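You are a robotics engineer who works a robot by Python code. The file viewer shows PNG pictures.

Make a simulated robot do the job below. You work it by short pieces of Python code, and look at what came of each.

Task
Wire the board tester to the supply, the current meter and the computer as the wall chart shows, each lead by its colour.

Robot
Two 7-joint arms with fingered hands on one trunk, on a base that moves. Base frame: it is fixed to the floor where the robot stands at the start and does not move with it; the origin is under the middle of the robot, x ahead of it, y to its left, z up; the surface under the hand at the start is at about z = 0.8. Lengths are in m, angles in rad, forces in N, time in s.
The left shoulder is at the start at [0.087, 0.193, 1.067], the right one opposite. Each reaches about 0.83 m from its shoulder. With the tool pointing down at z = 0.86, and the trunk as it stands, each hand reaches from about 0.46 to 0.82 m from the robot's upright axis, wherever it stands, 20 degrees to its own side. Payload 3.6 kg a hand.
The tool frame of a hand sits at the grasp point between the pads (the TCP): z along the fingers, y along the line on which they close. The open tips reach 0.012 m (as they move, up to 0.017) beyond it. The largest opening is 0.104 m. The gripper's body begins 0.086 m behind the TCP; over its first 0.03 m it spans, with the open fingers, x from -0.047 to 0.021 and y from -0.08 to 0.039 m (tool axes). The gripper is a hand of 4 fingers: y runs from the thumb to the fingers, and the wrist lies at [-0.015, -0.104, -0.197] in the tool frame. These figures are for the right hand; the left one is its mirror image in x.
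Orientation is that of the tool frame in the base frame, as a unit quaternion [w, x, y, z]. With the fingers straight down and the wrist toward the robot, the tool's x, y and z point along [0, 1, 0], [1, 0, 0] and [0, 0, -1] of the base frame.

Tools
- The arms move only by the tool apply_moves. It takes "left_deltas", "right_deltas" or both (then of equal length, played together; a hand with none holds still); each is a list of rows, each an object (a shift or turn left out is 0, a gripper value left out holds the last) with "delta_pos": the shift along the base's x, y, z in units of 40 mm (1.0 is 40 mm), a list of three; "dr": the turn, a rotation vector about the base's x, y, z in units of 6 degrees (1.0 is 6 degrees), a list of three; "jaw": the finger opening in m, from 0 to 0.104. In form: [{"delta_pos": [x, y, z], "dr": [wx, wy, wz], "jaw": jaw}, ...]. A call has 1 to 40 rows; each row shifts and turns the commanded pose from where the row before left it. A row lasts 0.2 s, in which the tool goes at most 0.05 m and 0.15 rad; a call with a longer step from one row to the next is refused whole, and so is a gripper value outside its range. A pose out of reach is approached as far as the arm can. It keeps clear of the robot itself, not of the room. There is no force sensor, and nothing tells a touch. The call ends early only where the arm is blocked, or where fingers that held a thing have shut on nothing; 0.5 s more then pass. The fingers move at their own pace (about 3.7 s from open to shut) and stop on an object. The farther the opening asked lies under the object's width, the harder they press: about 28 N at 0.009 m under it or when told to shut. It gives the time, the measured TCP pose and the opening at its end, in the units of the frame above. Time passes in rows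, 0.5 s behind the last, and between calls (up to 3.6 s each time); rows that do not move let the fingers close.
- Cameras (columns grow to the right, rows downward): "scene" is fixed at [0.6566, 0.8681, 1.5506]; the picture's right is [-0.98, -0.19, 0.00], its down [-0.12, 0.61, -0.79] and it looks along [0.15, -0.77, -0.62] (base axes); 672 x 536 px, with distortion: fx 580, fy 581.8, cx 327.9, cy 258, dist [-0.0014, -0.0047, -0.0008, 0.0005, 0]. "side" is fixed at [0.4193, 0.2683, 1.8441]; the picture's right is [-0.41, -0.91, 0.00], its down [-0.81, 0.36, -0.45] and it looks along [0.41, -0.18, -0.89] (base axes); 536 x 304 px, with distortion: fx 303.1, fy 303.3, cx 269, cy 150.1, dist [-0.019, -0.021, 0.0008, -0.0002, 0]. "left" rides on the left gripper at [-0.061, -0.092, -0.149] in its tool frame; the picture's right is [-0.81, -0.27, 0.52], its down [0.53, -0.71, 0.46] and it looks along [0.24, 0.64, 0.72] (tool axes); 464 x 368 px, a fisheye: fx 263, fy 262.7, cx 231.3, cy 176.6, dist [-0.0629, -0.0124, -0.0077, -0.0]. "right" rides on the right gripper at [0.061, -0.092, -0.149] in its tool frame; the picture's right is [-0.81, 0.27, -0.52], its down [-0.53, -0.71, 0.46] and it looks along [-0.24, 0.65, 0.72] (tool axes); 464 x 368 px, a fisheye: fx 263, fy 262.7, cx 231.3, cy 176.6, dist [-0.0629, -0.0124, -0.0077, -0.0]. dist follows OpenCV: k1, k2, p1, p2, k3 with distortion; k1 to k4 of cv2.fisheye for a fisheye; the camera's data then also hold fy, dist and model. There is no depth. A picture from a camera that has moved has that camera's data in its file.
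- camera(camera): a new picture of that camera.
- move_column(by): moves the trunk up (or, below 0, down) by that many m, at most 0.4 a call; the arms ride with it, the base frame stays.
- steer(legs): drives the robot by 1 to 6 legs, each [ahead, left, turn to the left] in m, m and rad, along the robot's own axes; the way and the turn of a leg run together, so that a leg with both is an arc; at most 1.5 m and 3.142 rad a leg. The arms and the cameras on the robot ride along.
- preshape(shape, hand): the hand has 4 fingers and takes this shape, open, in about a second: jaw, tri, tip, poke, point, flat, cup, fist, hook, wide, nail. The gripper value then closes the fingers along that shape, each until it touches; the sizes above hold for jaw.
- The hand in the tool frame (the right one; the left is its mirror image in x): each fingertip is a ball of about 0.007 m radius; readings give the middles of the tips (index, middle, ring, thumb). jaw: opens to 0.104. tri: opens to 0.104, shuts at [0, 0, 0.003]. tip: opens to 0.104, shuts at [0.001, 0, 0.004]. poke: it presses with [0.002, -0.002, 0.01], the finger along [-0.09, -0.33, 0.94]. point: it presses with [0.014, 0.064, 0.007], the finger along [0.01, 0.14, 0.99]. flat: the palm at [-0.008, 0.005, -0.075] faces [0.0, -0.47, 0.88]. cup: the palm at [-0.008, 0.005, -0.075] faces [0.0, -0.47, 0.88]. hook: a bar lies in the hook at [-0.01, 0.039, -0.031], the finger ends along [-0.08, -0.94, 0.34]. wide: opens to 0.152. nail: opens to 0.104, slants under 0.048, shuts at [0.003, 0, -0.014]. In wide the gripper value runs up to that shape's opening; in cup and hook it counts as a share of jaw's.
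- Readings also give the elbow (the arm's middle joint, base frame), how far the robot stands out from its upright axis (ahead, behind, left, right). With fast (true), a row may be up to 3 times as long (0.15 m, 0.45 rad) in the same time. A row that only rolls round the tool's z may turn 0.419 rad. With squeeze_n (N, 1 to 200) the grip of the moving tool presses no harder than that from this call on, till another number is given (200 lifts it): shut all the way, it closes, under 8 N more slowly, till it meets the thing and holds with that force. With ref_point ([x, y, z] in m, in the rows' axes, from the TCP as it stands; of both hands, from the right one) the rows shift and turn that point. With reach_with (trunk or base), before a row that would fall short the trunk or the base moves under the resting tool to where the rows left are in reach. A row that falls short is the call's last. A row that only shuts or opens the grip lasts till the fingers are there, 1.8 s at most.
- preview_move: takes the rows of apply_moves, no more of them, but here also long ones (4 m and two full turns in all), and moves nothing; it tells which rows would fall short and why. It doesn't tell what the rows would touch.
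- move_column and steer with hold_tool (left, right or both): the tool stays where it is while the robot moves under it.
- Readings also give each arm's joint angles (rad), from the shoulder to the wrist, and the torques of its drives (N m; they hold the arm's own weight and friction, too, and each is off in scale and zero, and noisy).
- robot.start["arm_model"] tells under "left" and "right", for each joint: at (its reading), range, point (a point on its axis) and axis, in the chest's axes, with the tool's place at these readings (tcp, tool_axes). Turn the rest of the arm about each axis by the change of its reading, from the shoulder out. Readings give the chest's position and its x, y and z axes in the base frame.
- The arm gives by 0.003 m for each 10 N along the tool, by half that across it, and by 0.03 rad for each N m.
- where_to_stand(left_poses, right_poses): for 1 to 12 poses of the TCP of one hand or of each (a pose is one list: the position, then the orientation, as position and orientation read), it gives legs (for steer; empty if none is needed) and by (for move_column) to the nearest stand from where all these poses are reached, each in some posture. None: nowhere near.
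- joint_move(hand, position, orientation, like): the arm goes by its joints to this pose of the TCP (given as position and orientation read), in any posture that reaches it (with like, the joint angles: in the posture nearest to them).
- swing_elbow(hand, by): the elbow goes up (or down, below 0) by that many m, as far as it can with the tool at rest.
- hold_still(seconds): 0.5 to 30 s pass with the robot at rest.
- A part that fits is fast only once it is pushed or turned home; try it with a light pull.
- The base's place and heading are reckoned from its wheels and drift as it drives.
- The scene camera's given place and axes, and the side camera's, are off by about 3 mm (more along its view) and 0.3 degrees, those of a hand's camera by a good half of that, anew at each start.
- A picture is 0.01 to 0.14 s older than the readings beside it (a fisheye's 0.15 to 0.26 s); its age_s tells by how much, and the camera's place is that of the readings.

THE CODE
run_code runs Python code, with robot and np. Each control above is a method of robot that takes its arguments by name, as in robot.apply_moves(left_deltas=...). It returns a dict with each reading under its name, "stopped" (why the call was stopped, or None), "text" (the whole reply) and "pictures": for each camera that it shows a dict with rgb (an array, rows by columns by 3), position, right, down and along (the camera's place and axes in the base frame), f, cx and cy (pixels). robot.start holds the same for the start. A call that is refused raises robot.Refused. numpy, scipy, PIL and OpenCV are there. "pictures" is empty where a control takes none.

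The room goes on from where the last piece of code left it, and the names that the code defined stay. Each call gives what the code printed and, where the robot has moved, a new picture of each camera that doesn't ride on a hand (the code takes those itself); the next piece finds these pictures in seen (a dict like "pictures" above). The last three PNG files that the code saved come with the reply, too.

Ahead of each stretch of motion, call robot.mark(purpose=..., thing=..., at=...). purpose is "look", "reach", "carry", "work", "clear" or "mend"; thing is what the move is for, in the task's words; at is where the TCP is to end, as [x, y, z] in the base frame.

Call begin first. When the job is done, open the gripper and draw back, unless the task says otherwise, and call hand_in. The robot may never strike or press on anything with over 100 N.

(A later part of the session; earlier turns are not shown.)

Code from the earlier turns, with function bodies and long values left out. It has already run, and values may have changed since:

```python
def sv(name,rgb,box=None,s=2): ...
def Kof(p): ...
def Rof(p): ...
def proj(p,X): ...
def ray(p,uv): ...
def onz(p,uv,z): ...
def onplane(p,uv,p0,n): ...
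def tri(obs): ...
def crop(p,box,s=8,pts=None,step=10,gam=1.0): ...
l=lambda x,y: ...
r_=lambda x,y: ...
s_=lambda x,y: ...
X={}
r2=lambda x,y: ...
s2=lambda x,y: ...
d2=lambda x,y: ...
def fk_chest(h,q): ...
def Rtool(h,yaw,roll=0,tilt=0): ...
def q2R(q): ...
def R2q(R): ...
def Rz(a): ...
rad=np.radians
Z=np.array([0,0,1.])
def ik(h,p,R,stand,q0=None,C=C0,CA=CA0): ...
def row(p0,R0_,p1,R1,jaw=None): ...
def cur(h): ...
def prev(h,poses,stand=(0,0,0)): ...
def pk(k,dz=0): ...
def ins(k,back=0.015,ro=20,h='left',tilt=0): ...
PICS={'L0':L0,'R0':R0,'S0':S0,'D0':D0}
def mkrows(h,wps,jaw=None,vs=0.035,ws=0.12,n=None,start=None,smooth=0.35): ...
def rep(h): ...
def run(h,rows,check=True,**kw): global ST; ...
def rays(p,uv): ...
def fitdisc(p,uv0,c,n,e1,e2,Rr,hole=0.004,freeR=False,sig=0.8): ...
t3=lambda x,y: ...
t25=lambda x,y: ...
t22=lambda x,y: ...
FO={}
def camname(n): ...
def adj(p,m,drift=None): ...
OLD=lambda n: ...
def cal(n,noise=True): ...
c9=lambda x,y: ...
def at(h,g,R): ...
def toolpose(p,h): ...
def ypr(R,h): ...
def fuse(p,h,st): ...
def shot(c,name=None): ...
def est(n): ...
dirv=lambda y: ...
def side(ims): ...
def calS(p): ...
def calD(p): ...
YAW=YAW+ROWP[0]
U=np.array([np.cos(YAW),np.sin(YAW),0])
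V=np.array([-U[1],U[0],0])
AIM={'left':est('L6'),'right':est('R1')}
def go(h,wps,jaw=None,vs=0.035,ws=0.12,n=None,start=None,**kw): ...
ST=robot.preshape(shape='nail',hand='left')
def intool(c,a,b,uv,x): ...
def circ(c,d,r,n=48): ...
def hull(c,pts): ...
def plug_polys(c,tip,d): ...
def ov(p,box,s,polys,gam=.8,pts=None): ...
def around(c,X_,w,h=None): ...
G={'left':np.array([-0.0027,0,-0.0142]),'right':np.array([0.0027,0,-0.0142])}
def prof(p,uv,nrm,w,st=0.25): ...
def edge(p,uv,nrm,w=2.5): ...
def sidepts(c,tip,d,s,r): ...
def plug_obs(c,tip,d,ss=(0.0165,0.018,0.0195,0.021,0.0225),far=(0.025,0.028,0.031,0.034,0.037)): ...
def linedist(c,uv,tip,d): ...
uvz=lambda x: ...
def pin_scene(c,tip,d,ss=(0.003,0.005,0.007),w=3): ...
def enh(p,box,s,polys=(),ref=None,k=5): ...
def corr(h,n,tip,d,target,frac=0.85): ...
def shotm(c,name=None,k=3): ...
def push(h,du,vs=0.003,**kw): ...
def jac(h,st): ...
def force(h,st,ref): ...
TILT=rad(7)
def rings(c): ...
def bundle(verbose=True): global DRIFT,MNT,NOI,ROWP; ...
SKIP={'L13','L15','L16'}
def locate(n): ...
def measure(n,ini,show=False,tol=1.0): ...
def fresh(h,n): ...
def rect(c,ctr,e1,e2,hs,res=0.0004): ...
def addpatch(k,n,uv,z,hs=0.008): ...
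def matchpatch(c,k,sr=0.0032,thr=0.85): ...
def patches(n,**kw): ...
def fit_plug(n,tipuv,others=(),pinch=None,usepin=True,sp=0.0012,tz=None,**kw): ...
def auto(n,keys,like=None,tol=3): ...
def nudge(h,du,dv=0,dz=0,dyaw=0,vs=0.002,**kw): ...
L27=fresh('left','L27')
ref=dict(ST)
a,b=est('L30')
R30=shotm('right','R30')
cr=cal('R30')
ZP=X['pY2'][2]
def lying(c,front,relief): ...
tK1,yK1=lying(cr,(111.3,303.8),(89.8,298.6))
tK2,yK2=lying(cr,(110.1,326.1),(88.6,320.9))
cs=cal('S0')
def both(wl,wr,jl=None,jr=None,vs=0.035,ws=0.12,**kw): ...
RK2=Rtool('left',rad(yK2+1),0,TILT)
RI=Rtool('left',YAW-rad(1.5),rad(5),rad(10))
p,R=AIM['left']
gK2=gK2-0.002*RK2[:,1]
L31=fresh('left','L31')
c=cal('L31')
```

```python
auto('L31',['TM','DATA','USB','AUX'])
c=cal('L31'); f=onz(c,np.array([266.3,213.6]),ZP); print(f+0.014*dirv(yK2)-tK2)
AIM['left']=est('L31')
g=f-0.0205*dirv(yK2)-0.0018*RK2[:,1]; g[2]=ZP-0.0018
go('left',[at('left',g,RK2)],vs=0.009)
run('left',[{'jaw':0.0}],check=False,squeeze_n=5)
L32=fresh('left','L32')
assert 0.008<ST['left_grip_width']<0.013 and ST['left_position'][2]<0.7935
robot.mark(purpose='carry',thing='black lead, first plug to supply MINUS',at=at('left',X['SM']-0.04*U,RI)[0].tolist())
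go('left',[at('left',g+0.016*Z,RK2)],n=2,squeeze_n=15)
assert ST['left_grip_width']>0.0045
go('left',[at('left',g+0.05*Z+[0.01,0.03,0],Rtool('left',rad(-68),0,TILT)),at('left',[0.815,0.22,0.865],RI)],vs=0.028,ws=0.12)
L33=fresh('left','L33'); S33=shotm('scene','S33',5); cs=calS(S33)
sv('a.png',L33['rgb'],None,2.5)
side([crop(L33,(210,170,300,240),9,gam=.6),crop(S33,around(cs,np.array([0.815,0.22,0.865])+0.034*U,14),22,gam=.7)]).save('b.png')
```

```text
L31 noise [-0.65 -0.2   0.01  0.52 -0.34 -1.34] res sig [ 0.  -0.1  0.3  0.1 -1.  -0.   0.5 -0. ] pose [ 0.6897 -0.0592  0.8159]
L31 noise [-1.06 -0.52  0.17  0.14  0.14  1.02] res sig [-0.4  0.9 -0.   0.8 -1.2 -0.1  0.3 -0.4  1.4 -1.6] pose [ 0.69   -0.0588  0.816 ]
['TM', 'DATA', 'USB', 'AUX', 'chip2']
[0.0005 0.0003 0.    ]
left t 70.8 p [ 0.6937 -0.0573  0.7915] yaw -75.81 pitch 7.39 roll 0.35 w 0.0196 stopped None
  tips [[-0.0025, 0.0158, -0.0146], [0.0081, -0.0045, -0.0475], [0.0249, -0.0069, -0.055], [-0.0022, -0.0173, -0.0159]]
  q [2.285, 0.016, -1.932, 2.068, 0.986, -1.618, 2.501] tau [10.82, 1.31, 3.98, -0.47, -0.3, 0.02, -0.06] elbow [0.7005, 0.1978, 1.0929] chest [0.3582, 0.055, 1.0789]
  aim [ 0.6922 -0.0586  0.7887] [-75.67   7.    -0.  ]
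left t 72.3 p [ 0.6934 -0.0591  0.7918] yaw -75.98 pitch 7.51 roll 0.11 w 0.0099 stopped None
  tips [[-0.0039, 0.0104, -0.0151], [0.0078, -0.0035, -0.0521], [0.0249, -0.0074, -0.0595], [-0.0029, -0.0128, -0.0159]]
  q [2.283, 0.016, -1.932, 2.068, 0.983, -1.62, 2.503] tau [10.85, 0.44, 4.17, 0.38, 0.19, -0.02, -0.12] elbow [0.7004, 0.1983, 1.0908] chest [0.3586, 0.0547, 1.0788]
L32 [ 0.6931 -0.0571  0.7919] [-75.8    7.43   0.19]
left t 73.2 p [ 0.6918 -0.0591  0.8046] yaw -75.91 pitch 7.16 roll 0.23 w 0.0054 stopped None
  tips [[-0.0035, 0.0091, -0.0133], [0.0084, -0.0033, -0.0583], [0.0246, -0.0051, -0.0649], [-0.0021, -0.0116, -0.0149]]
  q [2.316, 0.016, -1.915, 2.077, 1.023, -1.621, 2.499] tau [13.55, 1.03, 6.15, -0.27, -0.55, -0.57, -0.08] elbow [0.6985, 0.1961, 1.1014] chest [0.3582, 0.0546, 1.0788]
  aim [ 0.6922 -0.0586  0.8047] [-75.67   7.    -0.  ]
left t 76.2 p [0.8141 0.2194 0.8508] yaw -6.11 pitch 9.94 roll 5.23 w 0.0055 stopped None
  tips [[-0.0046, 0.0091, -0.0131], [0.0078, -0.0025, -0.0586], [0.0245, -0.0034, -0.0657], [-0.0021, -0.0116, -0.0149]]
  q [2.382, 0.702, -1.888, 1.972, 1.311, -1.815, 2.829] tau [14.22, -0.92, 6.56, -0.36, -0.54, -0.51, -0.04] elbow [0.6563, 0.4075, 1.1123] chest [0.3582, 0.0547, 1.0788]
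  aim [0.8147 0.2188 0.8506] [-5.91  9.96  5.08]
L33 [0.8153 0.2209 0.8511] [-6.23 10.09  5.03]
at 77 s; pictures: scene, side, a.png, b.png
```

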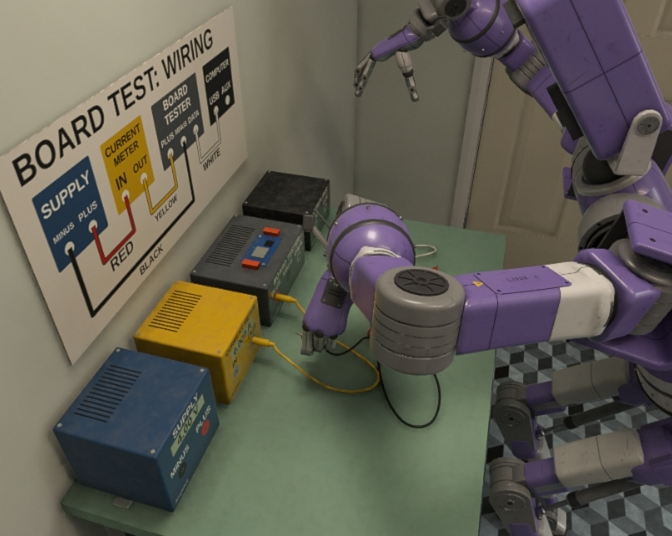

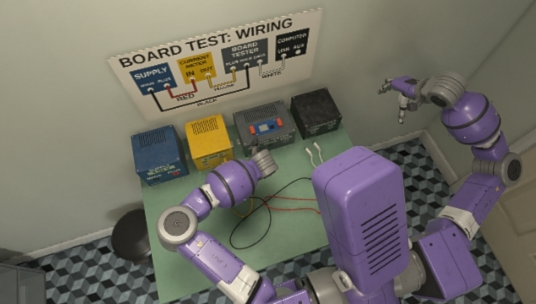

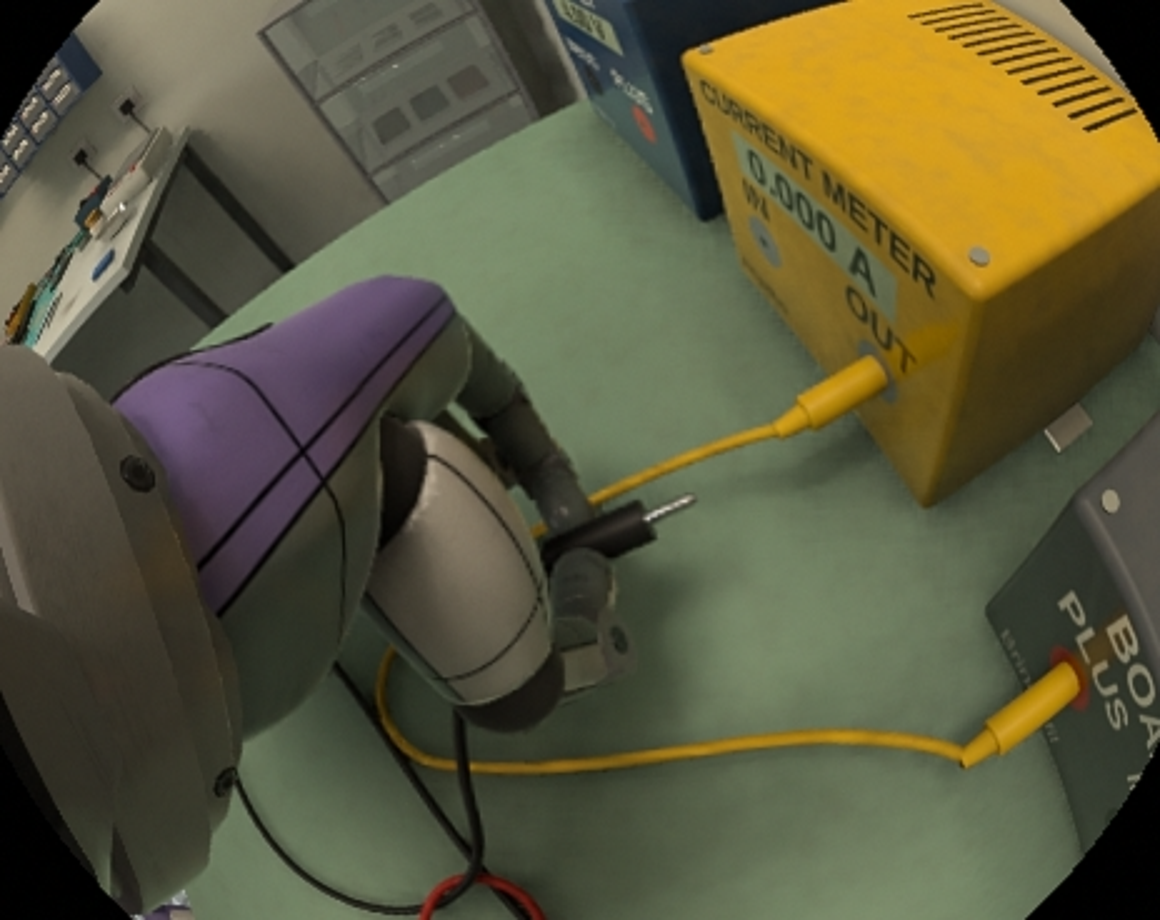

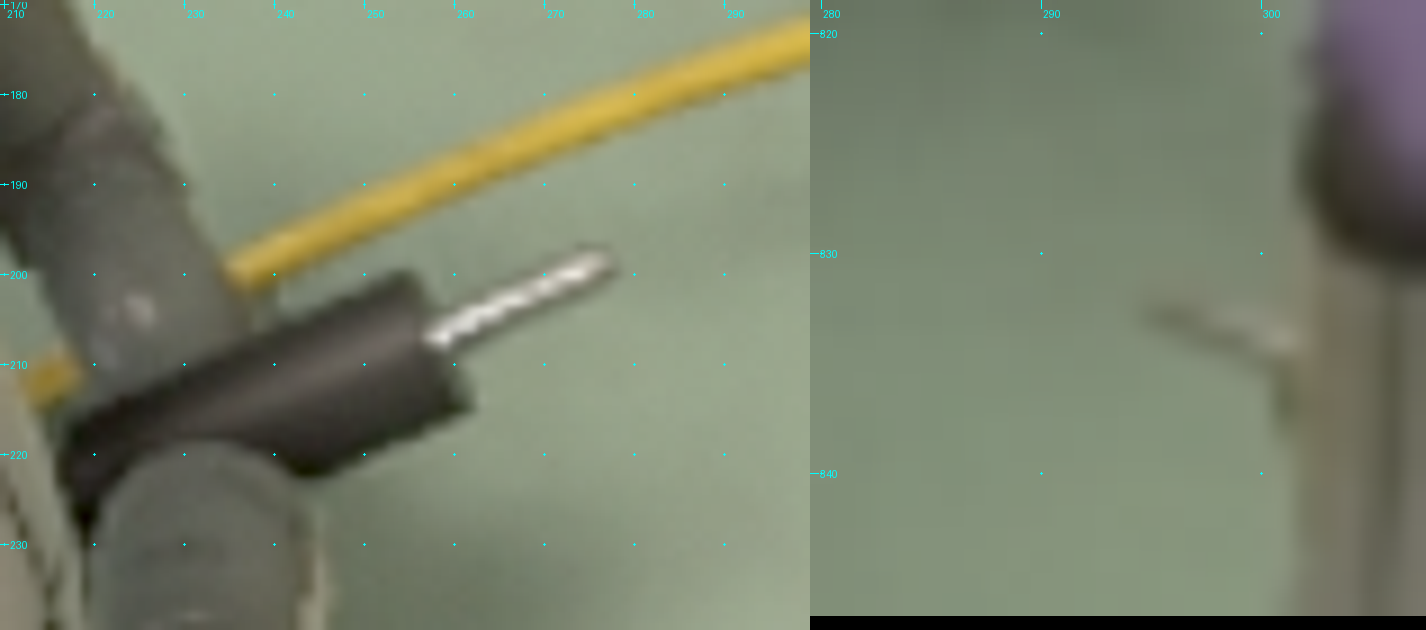

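```python
D33=shotm('side','D33',5); R33=shotm('right','R33')
crop(D33,(220,165,350,260),10,gam=.6).save('a.png')
crop(L33,(90,250,260,368),8,gam=.6).save('b.png')
sv('c.png',R33['rgb'],None,2.5)
```

```text
at 77 s; pictures: a.png, b.png, c.png
```

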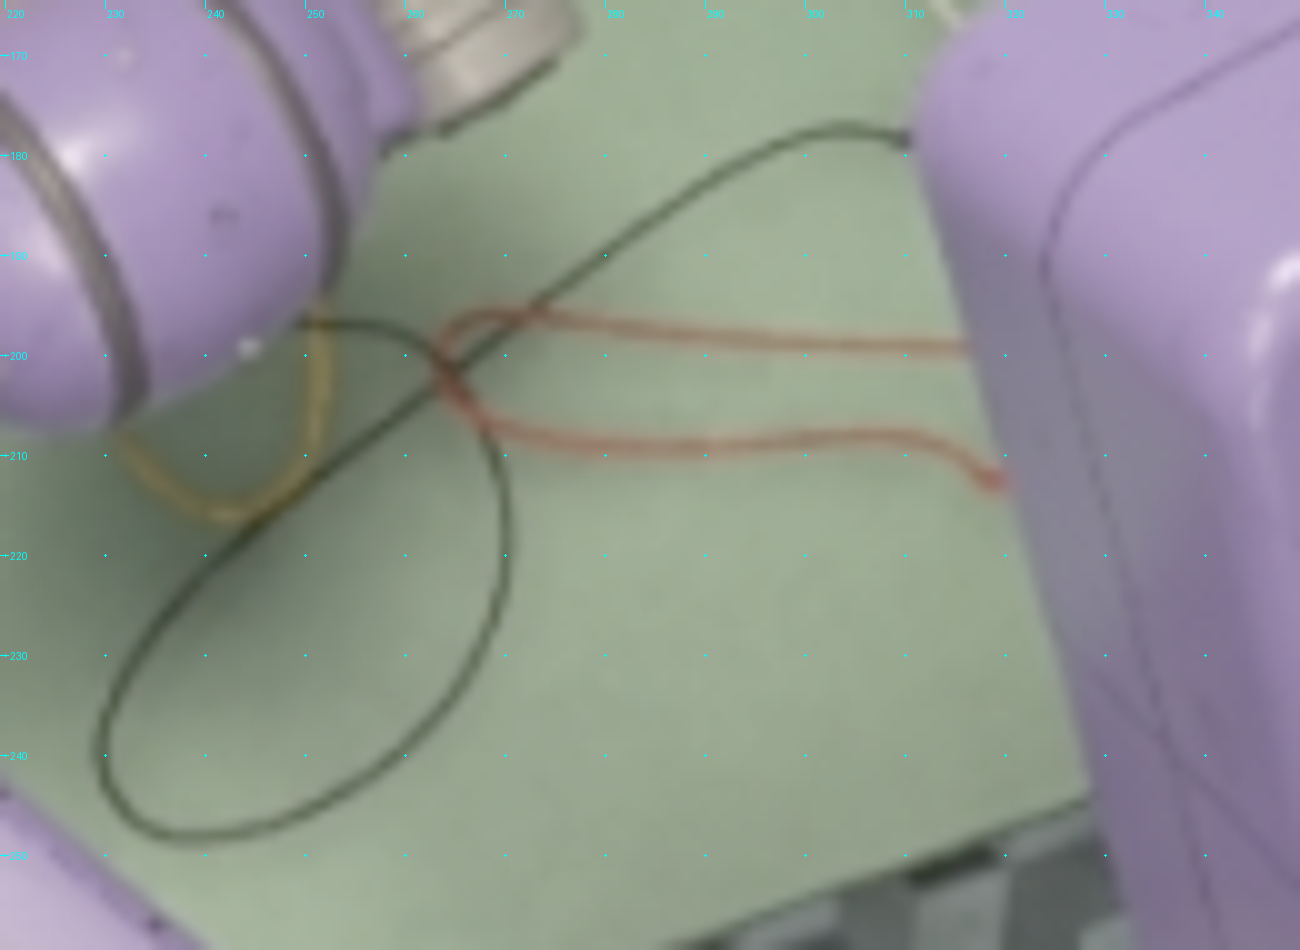

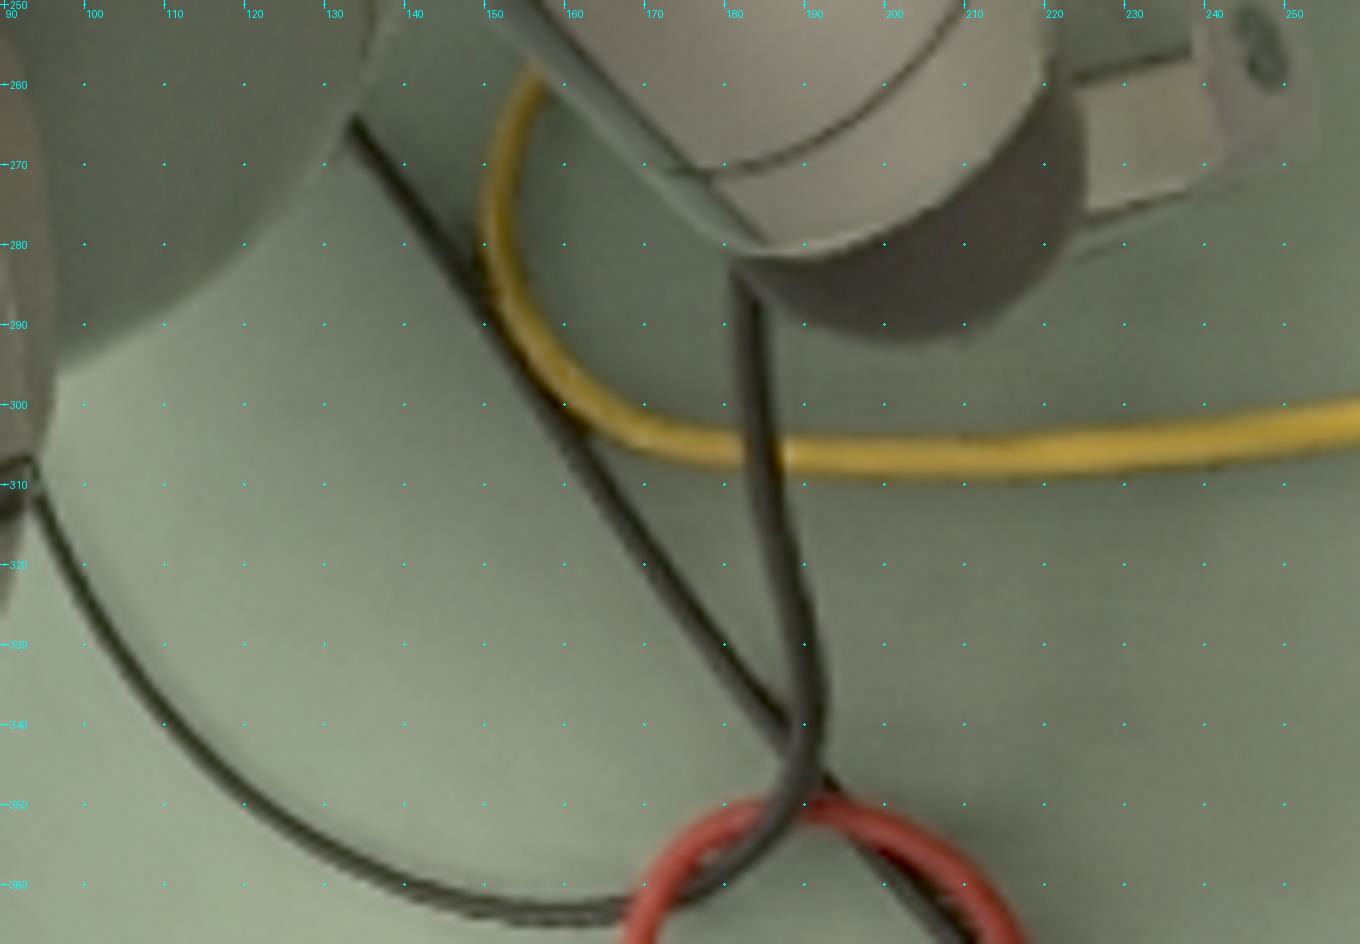

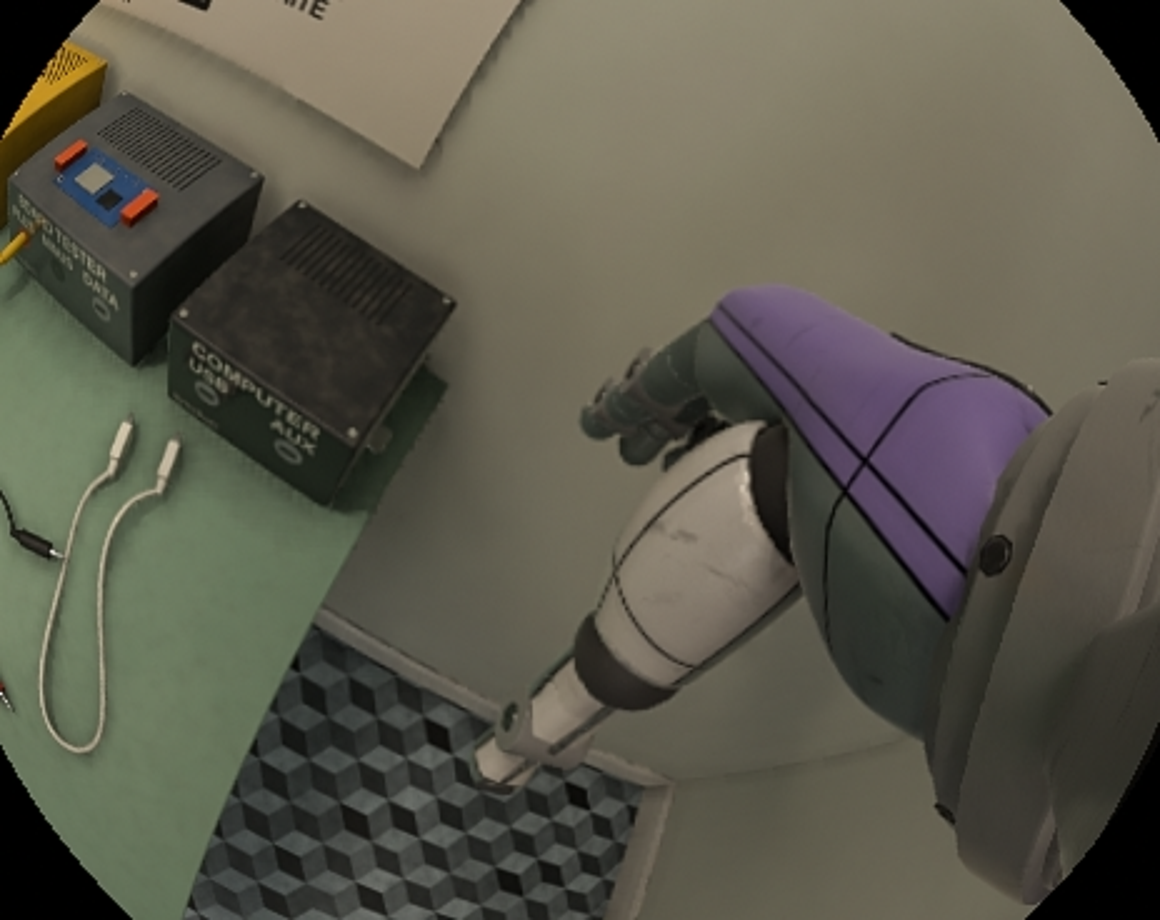

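```python
auto('L33',['IN','SP','m_scr','t_scr1','m_scr2'])
o=[(cs,np.array([296,332.8]),'axis'),(cs,np.array([299.5,333.7]),'axis')]
tip,d,pts=fit_plug('L33',(278.3,198.2),o,far=()); a,b=est('L33'); TZ=(b.T@(tip-a))[2]
c=cal('L33')
side([ov(c,(210,170,300,240),9,plug_polys(c,tip,d),pts=pts),enh(cs,around(cs,tip,10),30,plug_polys(cs,tip,d),k=6)]).save('a.png')
```

```text
L33 noise [ 0.05  1.89  0.29 -1.92  2.48 -4.3 ] res sig [ 0.2 -0.9  0.6 -0.7  0.5  0.  -0.1 -0.6 -5.7  3.2  0.5  0.4  0.6  0.3] pose [0.8146 0.2192 0.8496]
L33 noise [ 0.33  1.72  0.39 -1.89  1.73 -3.22] res sig [-0.3 -0.7 -0.1 -0.5  0.1  0.1 -0.1 -0.2 -0.2  2.4  0.3 -0.2  0.7  0.2] pose [0.8148 0.2193 0.8496]
['IN', 'SP', 'm_scr', 't_scr1', 'm_scr2', 'mv1', 'tab1']
plug yaw-YAW -3.42 pitch 1.97 r 5.74 tip in tool [-0.0366 -0.0031 -0.0073] px [278.1 197.7] axis-pinch in tool [ 0.     -0.0007  0.0002] len 0.0337
  res [-0.2  0.5 -0.4  0.8  0.4  0.2 -0.1 -0.2  0.3 -0.3  0.1 -0.1 -0.3 -0.4 -0.1 -0.   0.   0.1 -0.6  1.2 -0.2  0.2]
at 77 s; pictures: a.png
```

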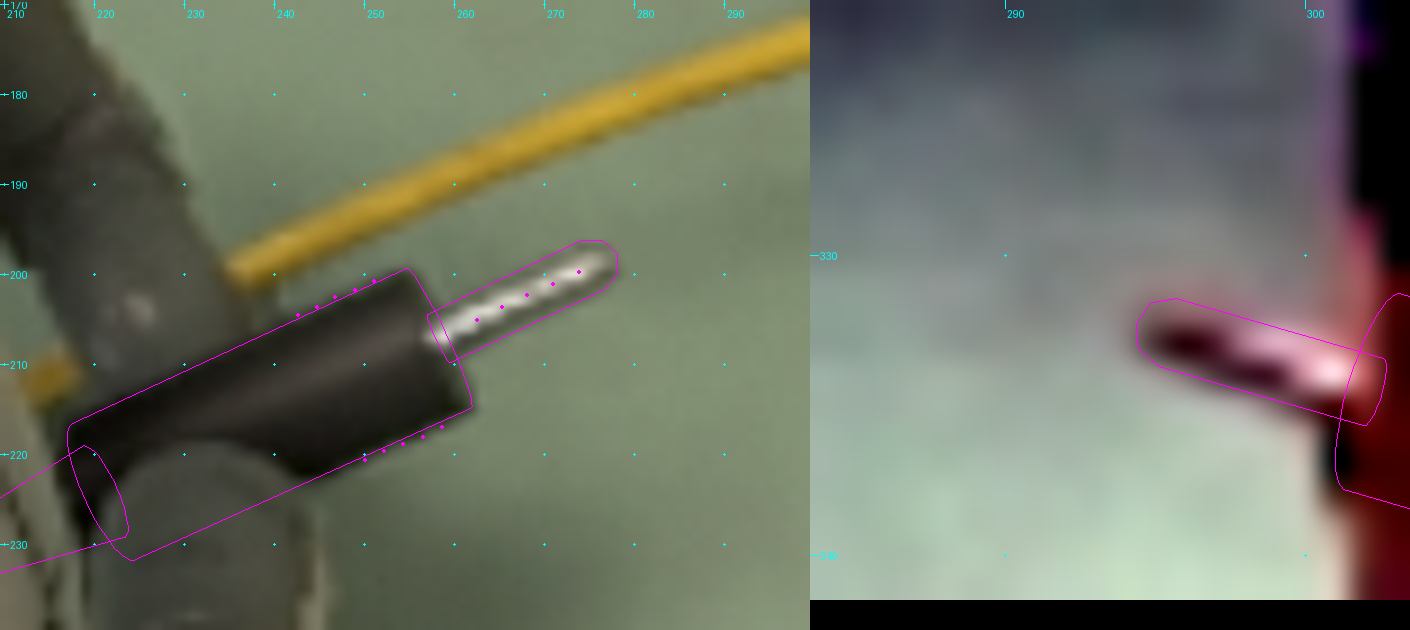

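```python
w=corr('left','L33',tip,d,X['SM']-0.030*U,frac=0.7)
go('left',[(w[0]-0.02*U-0.04*V+0.012*Z,w[1]),w],vs=0.028)
L34=fresh('left','L34'); S34=shotm('scene','S34',5); cs=calS(S34)
sv('a.png',L34['rgb'],None,3)
side([crop(L34,(210,150,330,240),7,gam=.6),crop(S34,around(cs,X['SM']-0.02*U,20),16,gam=.7)]).save('b.png')
```

```text
left t 79.3 p [0.8795 0.4793 0.8297] yaw -3.88 pitch 8.90 roll 4.88 w 0.0059 stopped None
  tips [[-0.0039, 0.009, -0.0141], [0.0078, -0.0025, -0.0586], [0.0245, -0.0034, -0.0657], [-0.0041, -0.0129, -0.0148]]
  q [2.407, 1.136, -2.007, 1.585, 1.098, -1.487, 2.133] tau [13.02, -1.82, 6.76, -0.57, -0.74, -0.33, -0.02] elbow [0.566, 0.5028, 1.0942] chest [0.3581, 0.0547, 1.0792]
  aim [0.8771 0.4803 0.8313] [-3.52  8.58  5.06]
L34 [0.8793 0.478  0.8313] [-3.91  8.97  4.67]
at 80 s; pictures: scene, side, a.png, b.png
```

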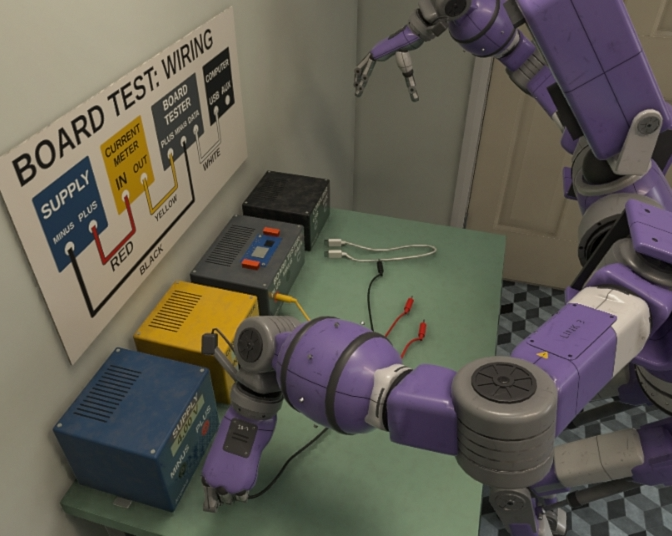

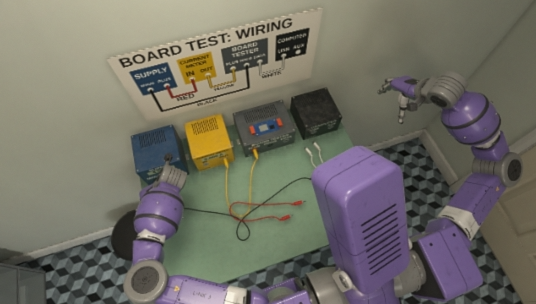

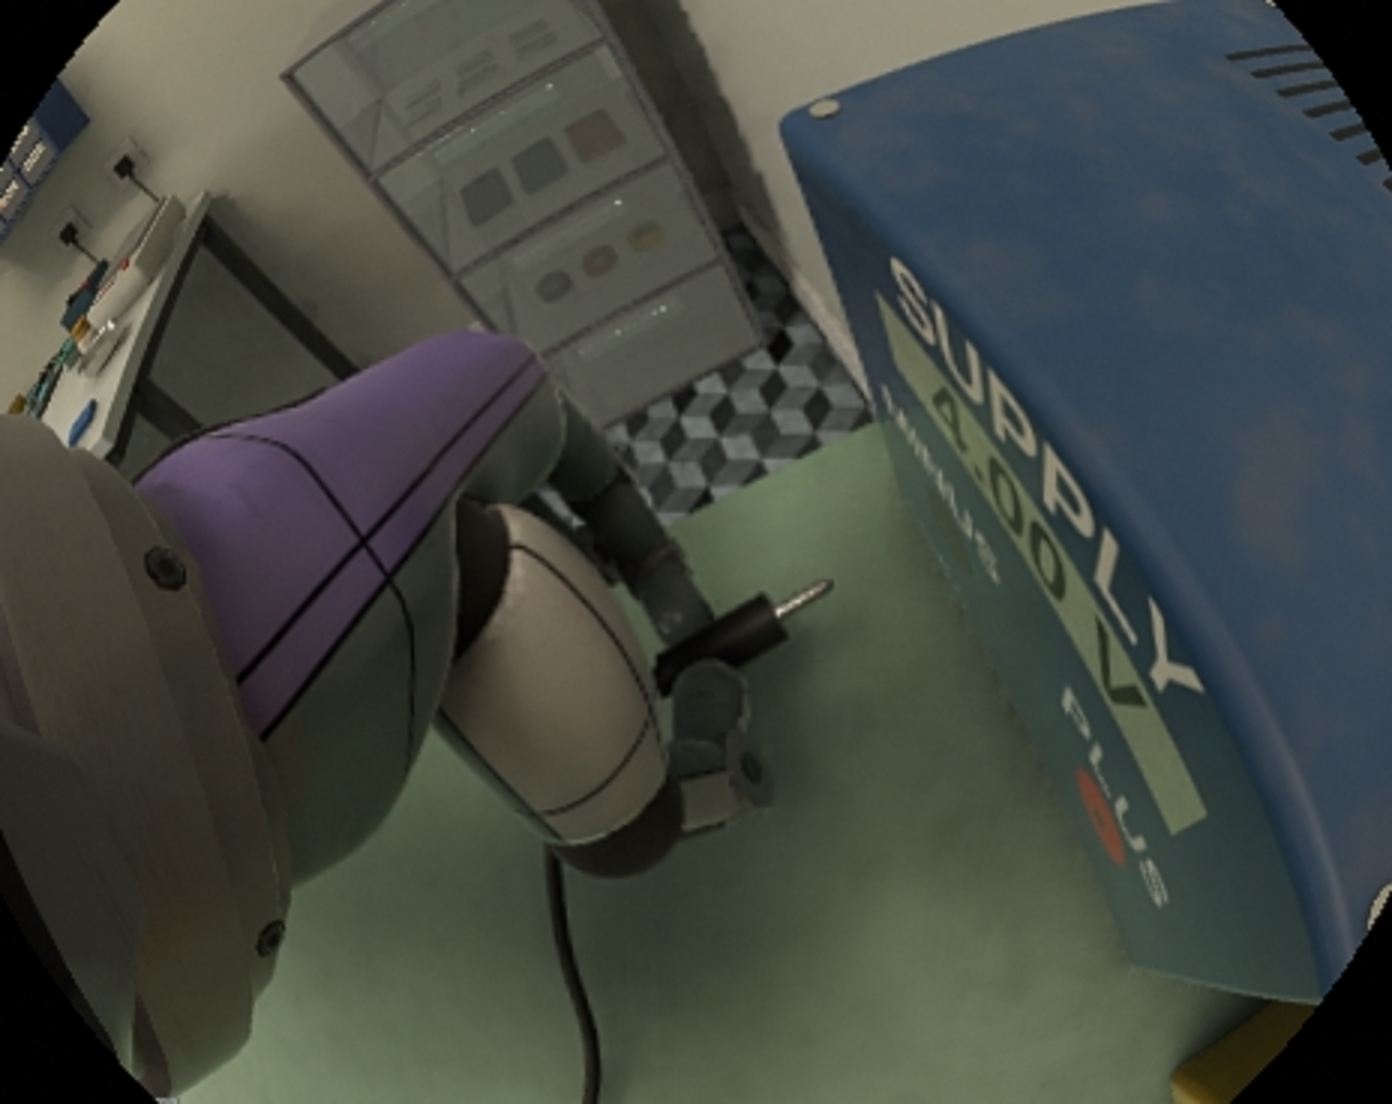

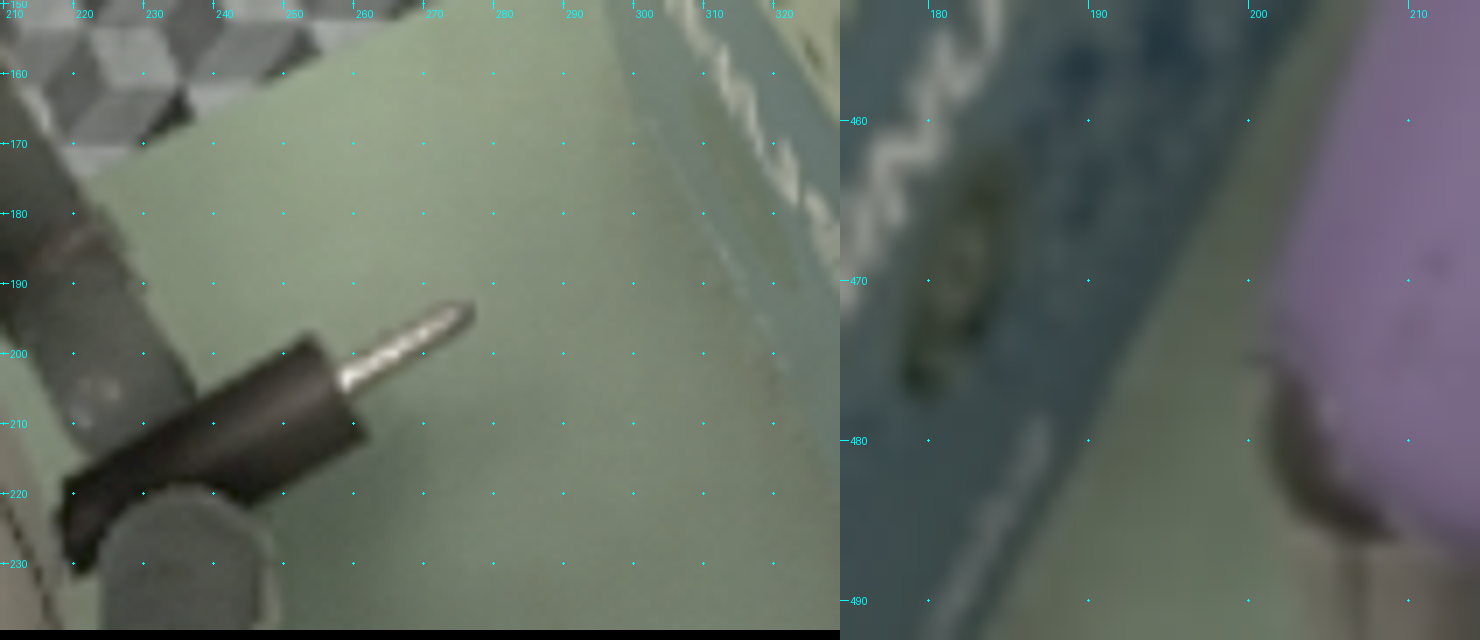

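```python
X['s_scr2']=X['s_scr']+0.135*V
measure('S0',{'s_scr2':t22(336,993)},True); measure('D0',{'s_scr2':d2(88,452)[1]},True)
measure('L34',{'s_scr2':t3(824,108),'SP':t3(1101,818),'SM':np.array([316,175.5])},True,tol=2)
locate('L34')
addpatch('sv1','L34',t3(1252,68),X['s_scr'][2]-0.0005,0.008)
for n in ['S0','L3','L6','L0']: print(n,patches(n))
SKIP|={'L23','L24','L25','L26','L27','L28','L29','L30','R30'}
bundle(False); print(NOI['L34']*1e3,uvz(X['s_scr2']),uvz(X['s_scr']),uvz(X['SM']),uvz(X['SP']),uvz(X['IN']),uvz(X['OUT']))
c=cal('L34'); cs=calS(S34); print({k:(proj(c,X[k])[0]-u).round(2) for k,u in FO['L34'].items()})
tip,d,pts=fit_plug('L34',(277.3,193.8),tz=(TZ,0.0007),far=()); print(uvz(tip-X['SM']))
side([ov(c,(210,150,330,240),7,plug_polys(c,tip,d)+rings(c)[:1],pts=pts),enh(cs,around(cs,tip,10),30,plug_polys(cs,tip,d),k=6,ref=S33)]).save('a.png')
enh(c,(295,150,335,200),14,rings(c)[:1],k=6).save('b.png')
```

```text
S0 s_scr2 [0.17 0.03] 0.014
D0 s_scr2 [0.07 0.04] 0.049
L34 s_scr2 [-0.01 -0.18] 0.075
L34 SP [0.09 0.11] 0.037
L34 SM [0.66 2.92] 0.038
L34 noise [-0.39 -0.47  0.39 -0.53 -2.01 -0.54] res sig [ 0.3 -0.6  0.2 -1.  -0.6  1.6] pose [0.8788 0.4787 0.8315]
sv1 [1.0323 0.4703 0.9285] True
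S0 ['mv1', 'tv1', 'chip1', 'chip2', 'sv1']
L3 ['mv1', 'tv1', 'tv2', 'chip1', 'chip2']
L6 ['mv1', 'tab1']
L0 ['chip1', 'chip2']
[-0.2381 -0.3991  0.5447 -0.2591 -1.854  -1.5443] [0.9021 0.5902 0.929 ] [0.9024 0.4558 0.9289] [0.8945 0.5584 0.8433] [0.8945 0.4878 0.8432] [0.8946 0.3779 0.8431] [0.8947 0.3079 0.8432]
{'s_scr2': array([ 0.09, -0.1 ]), 'SP': array([ 0.03, -0.14]), 'SM': array([-0.11,  0.17]), 'sv1': array([ 0.08, -0.06])}
plug yaw-YAW 6.14 pitch -0.36 r 5.68 tip in tool [-0.0372  0.0002 -0.0073] px [276.9 193.1] axis-pinch in tool [-0.     -0.001   0.0004] len 0.0337
  res [-0.4 -0.1 -0.1  0.1  0.3  0.3 -0.1 -0.1  0.4  0.4  0.2 -0.  -0.1 -0.1 -0.4  0.  -0.   0.2 -0.8  0.9 -0. ]
[-0.0278  0.0011  0.0009]
at 80 s; pictures: a.png, b.png
```

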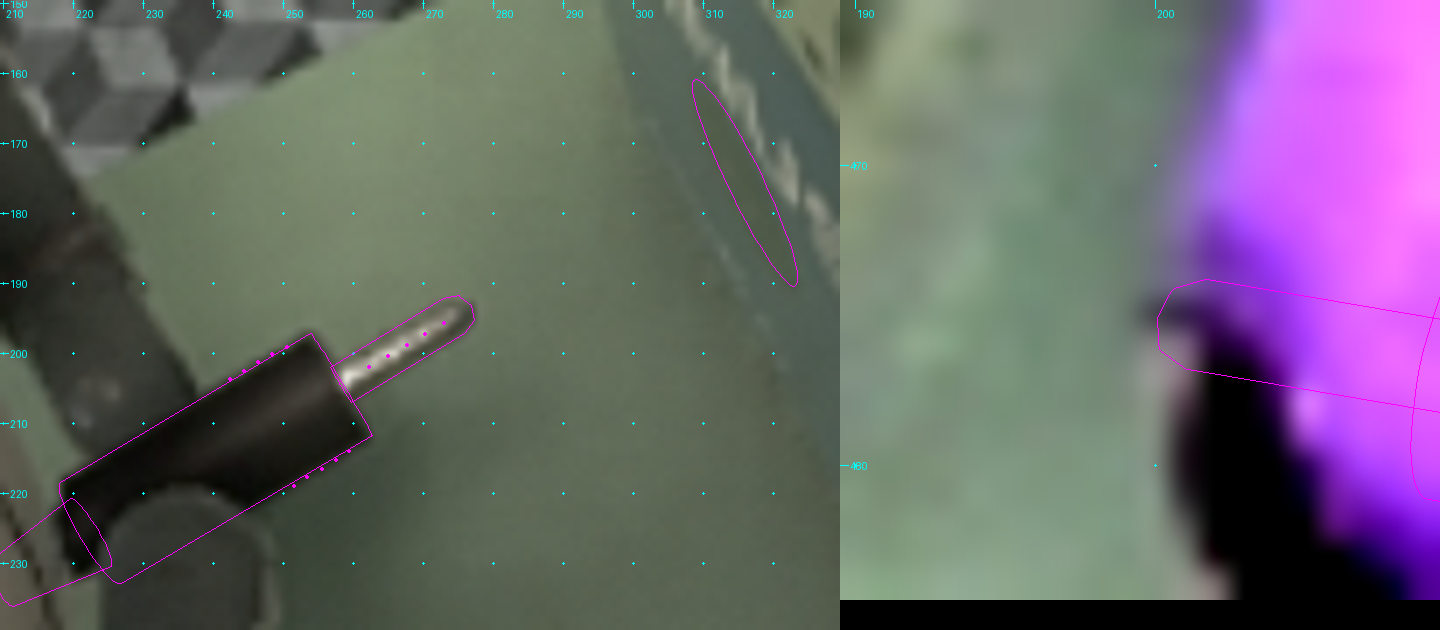

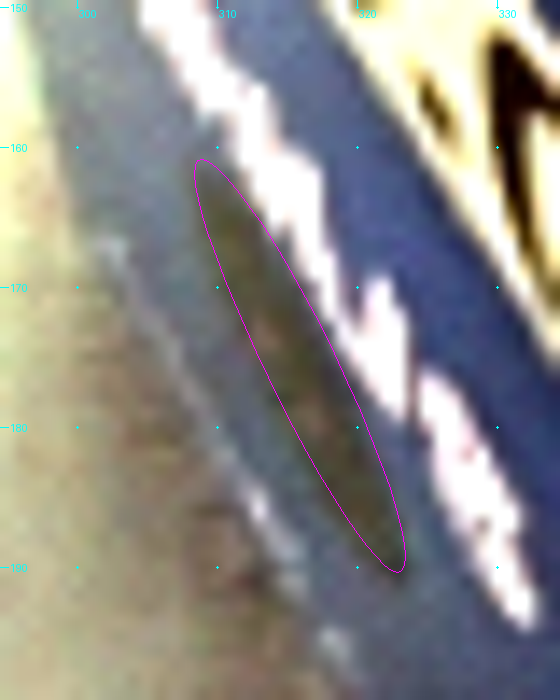

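```python
go('left',[corr('left','L34',tip,d,X['SM']-0.006*U,frac=0.7)],vs=0.008,ws=0.03)
L35=fresh('left','L35'); S35=shotm('scene','S35',5); cs=calS(S35)
auto('L35',['s_scr2','s_scr']); c=cal('L35')
tip,d,pts=fit_plug('L35',(277.5,195.3),tz=(TZ,0.0007),far=()); print(uvz(tip-X['SM']))
side([ov(c,(210,165,310,240),8,plug_polys(c,tip,d)+rings(c)[:1],pts=pts),enh(cs,around(cs,tip,10),30,plug_polys(cs,tip,d),k=6,ref=S34)]).save('a.png')
ov(c,(150,0,464,368),3,rings(c)).save('b.png')
```

```text
left t 80.8 p [0.9005 0.4798 0.8282] yaw -8.02 pitch 8.76 roll 5.03 w 0.0059 stopped None
  tips [[-0.0039, 0.009, -0.0141], [0.0078, -0.0025, -0.0586], [0.0245, -0.0034, -0.0657], [-0.0041, -0.0129, -0.0148]]
  q [2.381, 1.098, -1.993, 1.497, 1.103, -1.419, 2.035] tau [13.19, -2.59, 6.84, -1.17, -0.67, -0.1, -0.09] elbow [0.5743, 0.496, 1.0919] chest [0.3581, 0.0547, 1.0792]
  aim [0.899  0.4799 0.8303] [-7.81  8.83  5.06]
L35 [0.9012 0.4806 0.8286] [-8.23  8.84  4.94]
L35 noise [-0.72  0.94 -0.42 -0.88 -0.72 -2.97] res sig [-0.5  0.2  0.2 -0.1  0.3  0.1] pose [0.9    0.48   0.8288]
L35 noise [-0.72  0.94 -0.42 -0.86 -0.73 -2.94] res sig [-0.5  0.2  0.2 -0.1  0.3  0.1] pose [0.9    0.48   0.8288]
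['s_scr2', 's_scr', 'sv1']
plug yaw-YAW 2.01 pitch -0.49 r 5.66 tip in tool [-0.0369  0.0003 -0.0073] px [276.4 193.2] axis-pinch in tool [-0.     -0.0009  0.0004] len 0.0334
  res [-0.2  0.1 -0.2  0.3  0.3  0.  -0.2 -0.   0.4  0.1  0.2 -0.2 -0.4 -0.2  0.1  0.   0.   0.2 -0.8  0.8 -0. ]
[-0.0073  0.0017 -0.0017]
at 81 s; pictures: scene, side, a.png, b.png
```

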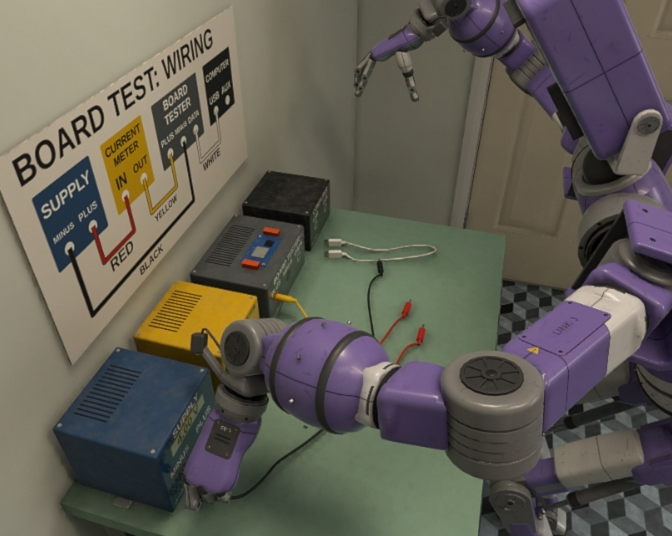

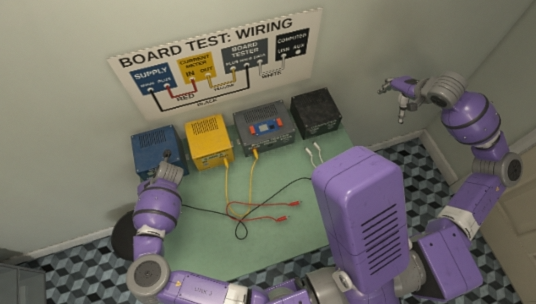

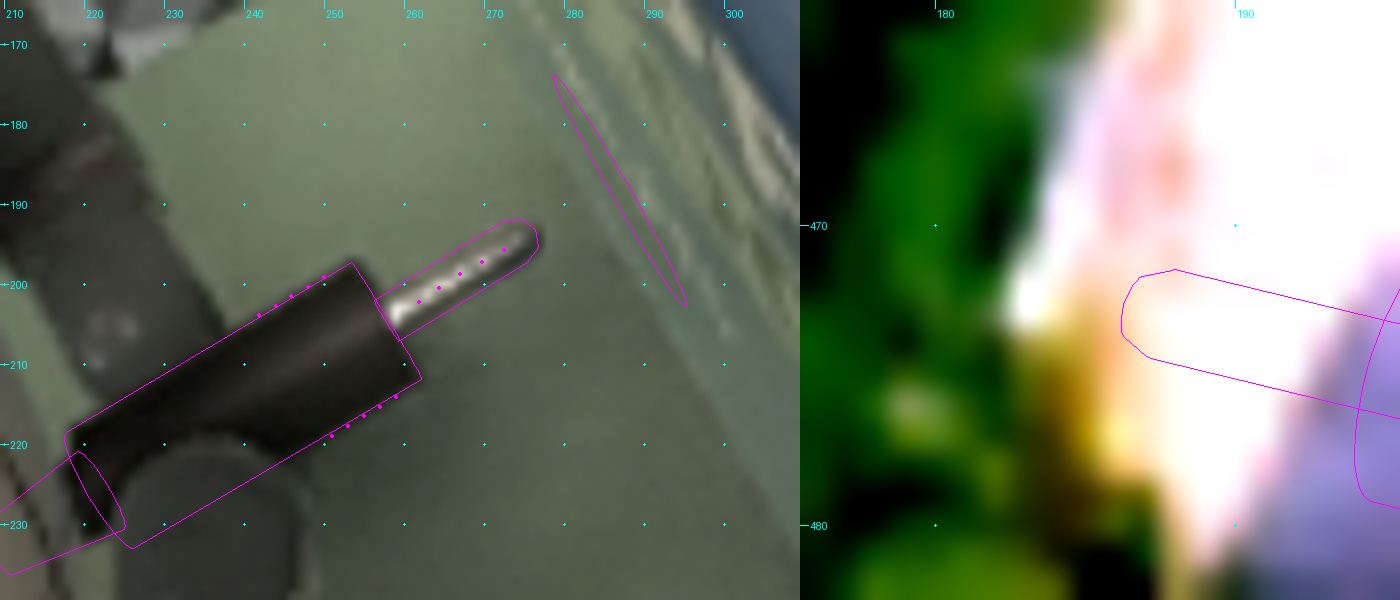

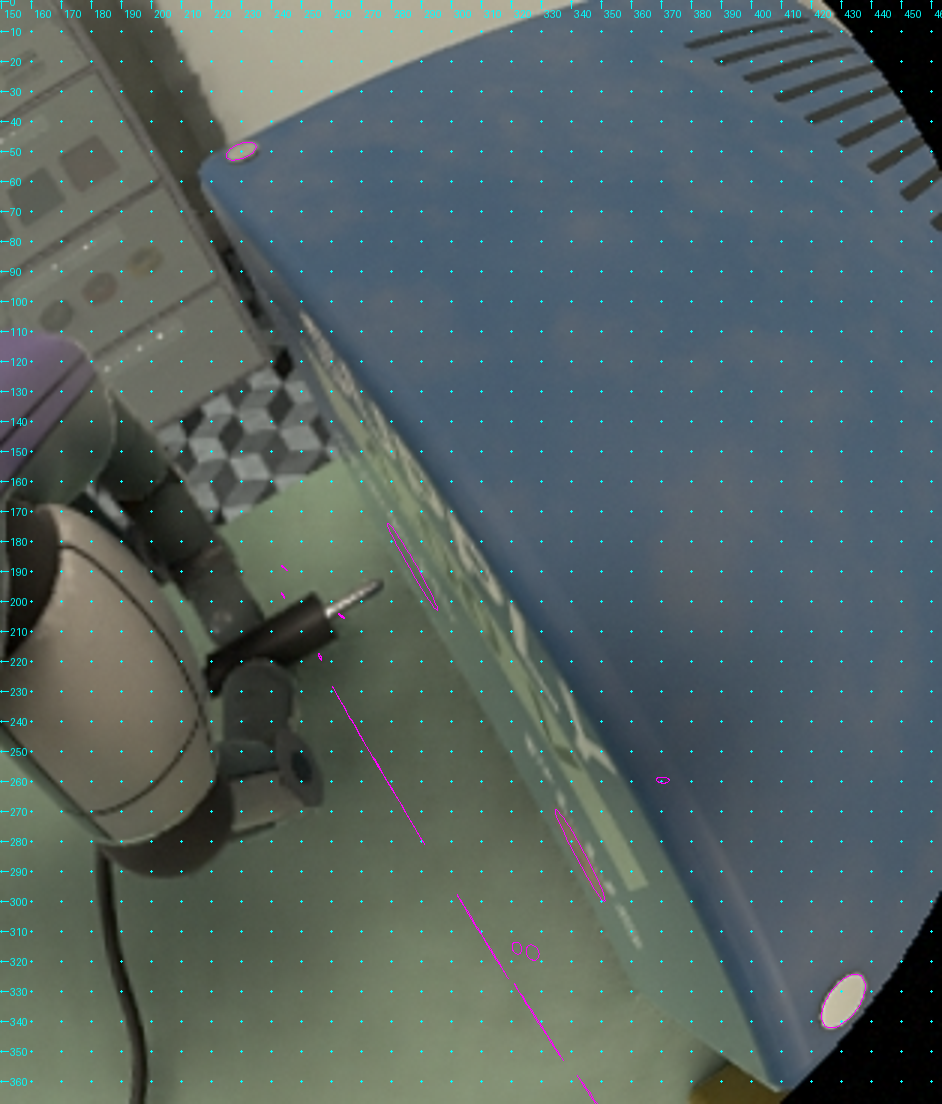

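```python
def enter(h,n,tip,d,k,thing,frac=0.3,depth=0.005,off=(0,0)):
    w1=corr(h,n,tip,d,X[k]-0.003*U+off[0]*V+off[1]*Z,frac=frac)
    robot.mark(purpose='work',thing=thing,at=(w1[0]+0.017*U).tolist())
    go(h,[w1,(w1[0]+(0.003+depth)*U,w1[1])],vs=0.003)
def look(h,n,keys,k,depth,ref,name='a.png',box=(200,170,300,250)):
    fresh(h,n); auto(n,keys); a,b=est(n); print('pinch',uvz(a+b@G[h]-X[k]),'F',force(h,ST,PICS[ref]['st'])); c=cal(n)
    side([crop(PICS[ref],box,7,gam=.6),ov(c,box,7,plug_polys(c,X[k]+depth*U,U),gam=.6)]).save(name)
enter('left','L35',tip,d,'SM','black plug into supply MINUS')
look('left','L36',['s_scr2','s_scr'],'SM',0.005,'L35')
```

```text
left t 82.5 p [0.9109 0.4767 0.8312] yaw -8.48 pitch 8.78 roll 5.11 w 0.0061 stopped None
  tips [[-0.0031, 0.0082, -0.0136], [0.0078, -0.0025, -0.0586], [0.0245, -0.0034, -0.0657], [-0.0022, -0.0121, -0.0153]]
  q [2.368, 1.063, -1.981, 1.445, 1.114, -1.408, 2.012] tau [14.22, -3.09, 7.34, -0.78, -0.76, 0.37, 0.02] elbow [0.5842, 0.4881, 1.0927] chest [0.3579, 0.0548, 1.0792]
  aim [0.9112 0.4774 0.8318] [-8.42  8.98  5.05]
L36 [0.9133 0.4769 0.8308] [-8.64  8.9   5.12]
L36 noise [-2.23  0.76  0.67 -0.57 -1.66 -4.25] res sig [-0.6  0.2 -0.  -0.3  0.3  0.1] pose [0.9109 0.4778 0.8307]
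L36 noise [-2.22  0.76  0.66 -0.55 -1.68 -4.2 ] res sig [-0.7  0.2 -0.  -0.3  0.4  0.1] pose [0.9109 0.4778 0.8307]
['s_scr2', 's_scr', 'sv1']
pinch [-0.031   0.0025  0.0018] F [ 1.9 -0.7  0.3]
at 82 s; pictures: scene, side, a.png
```

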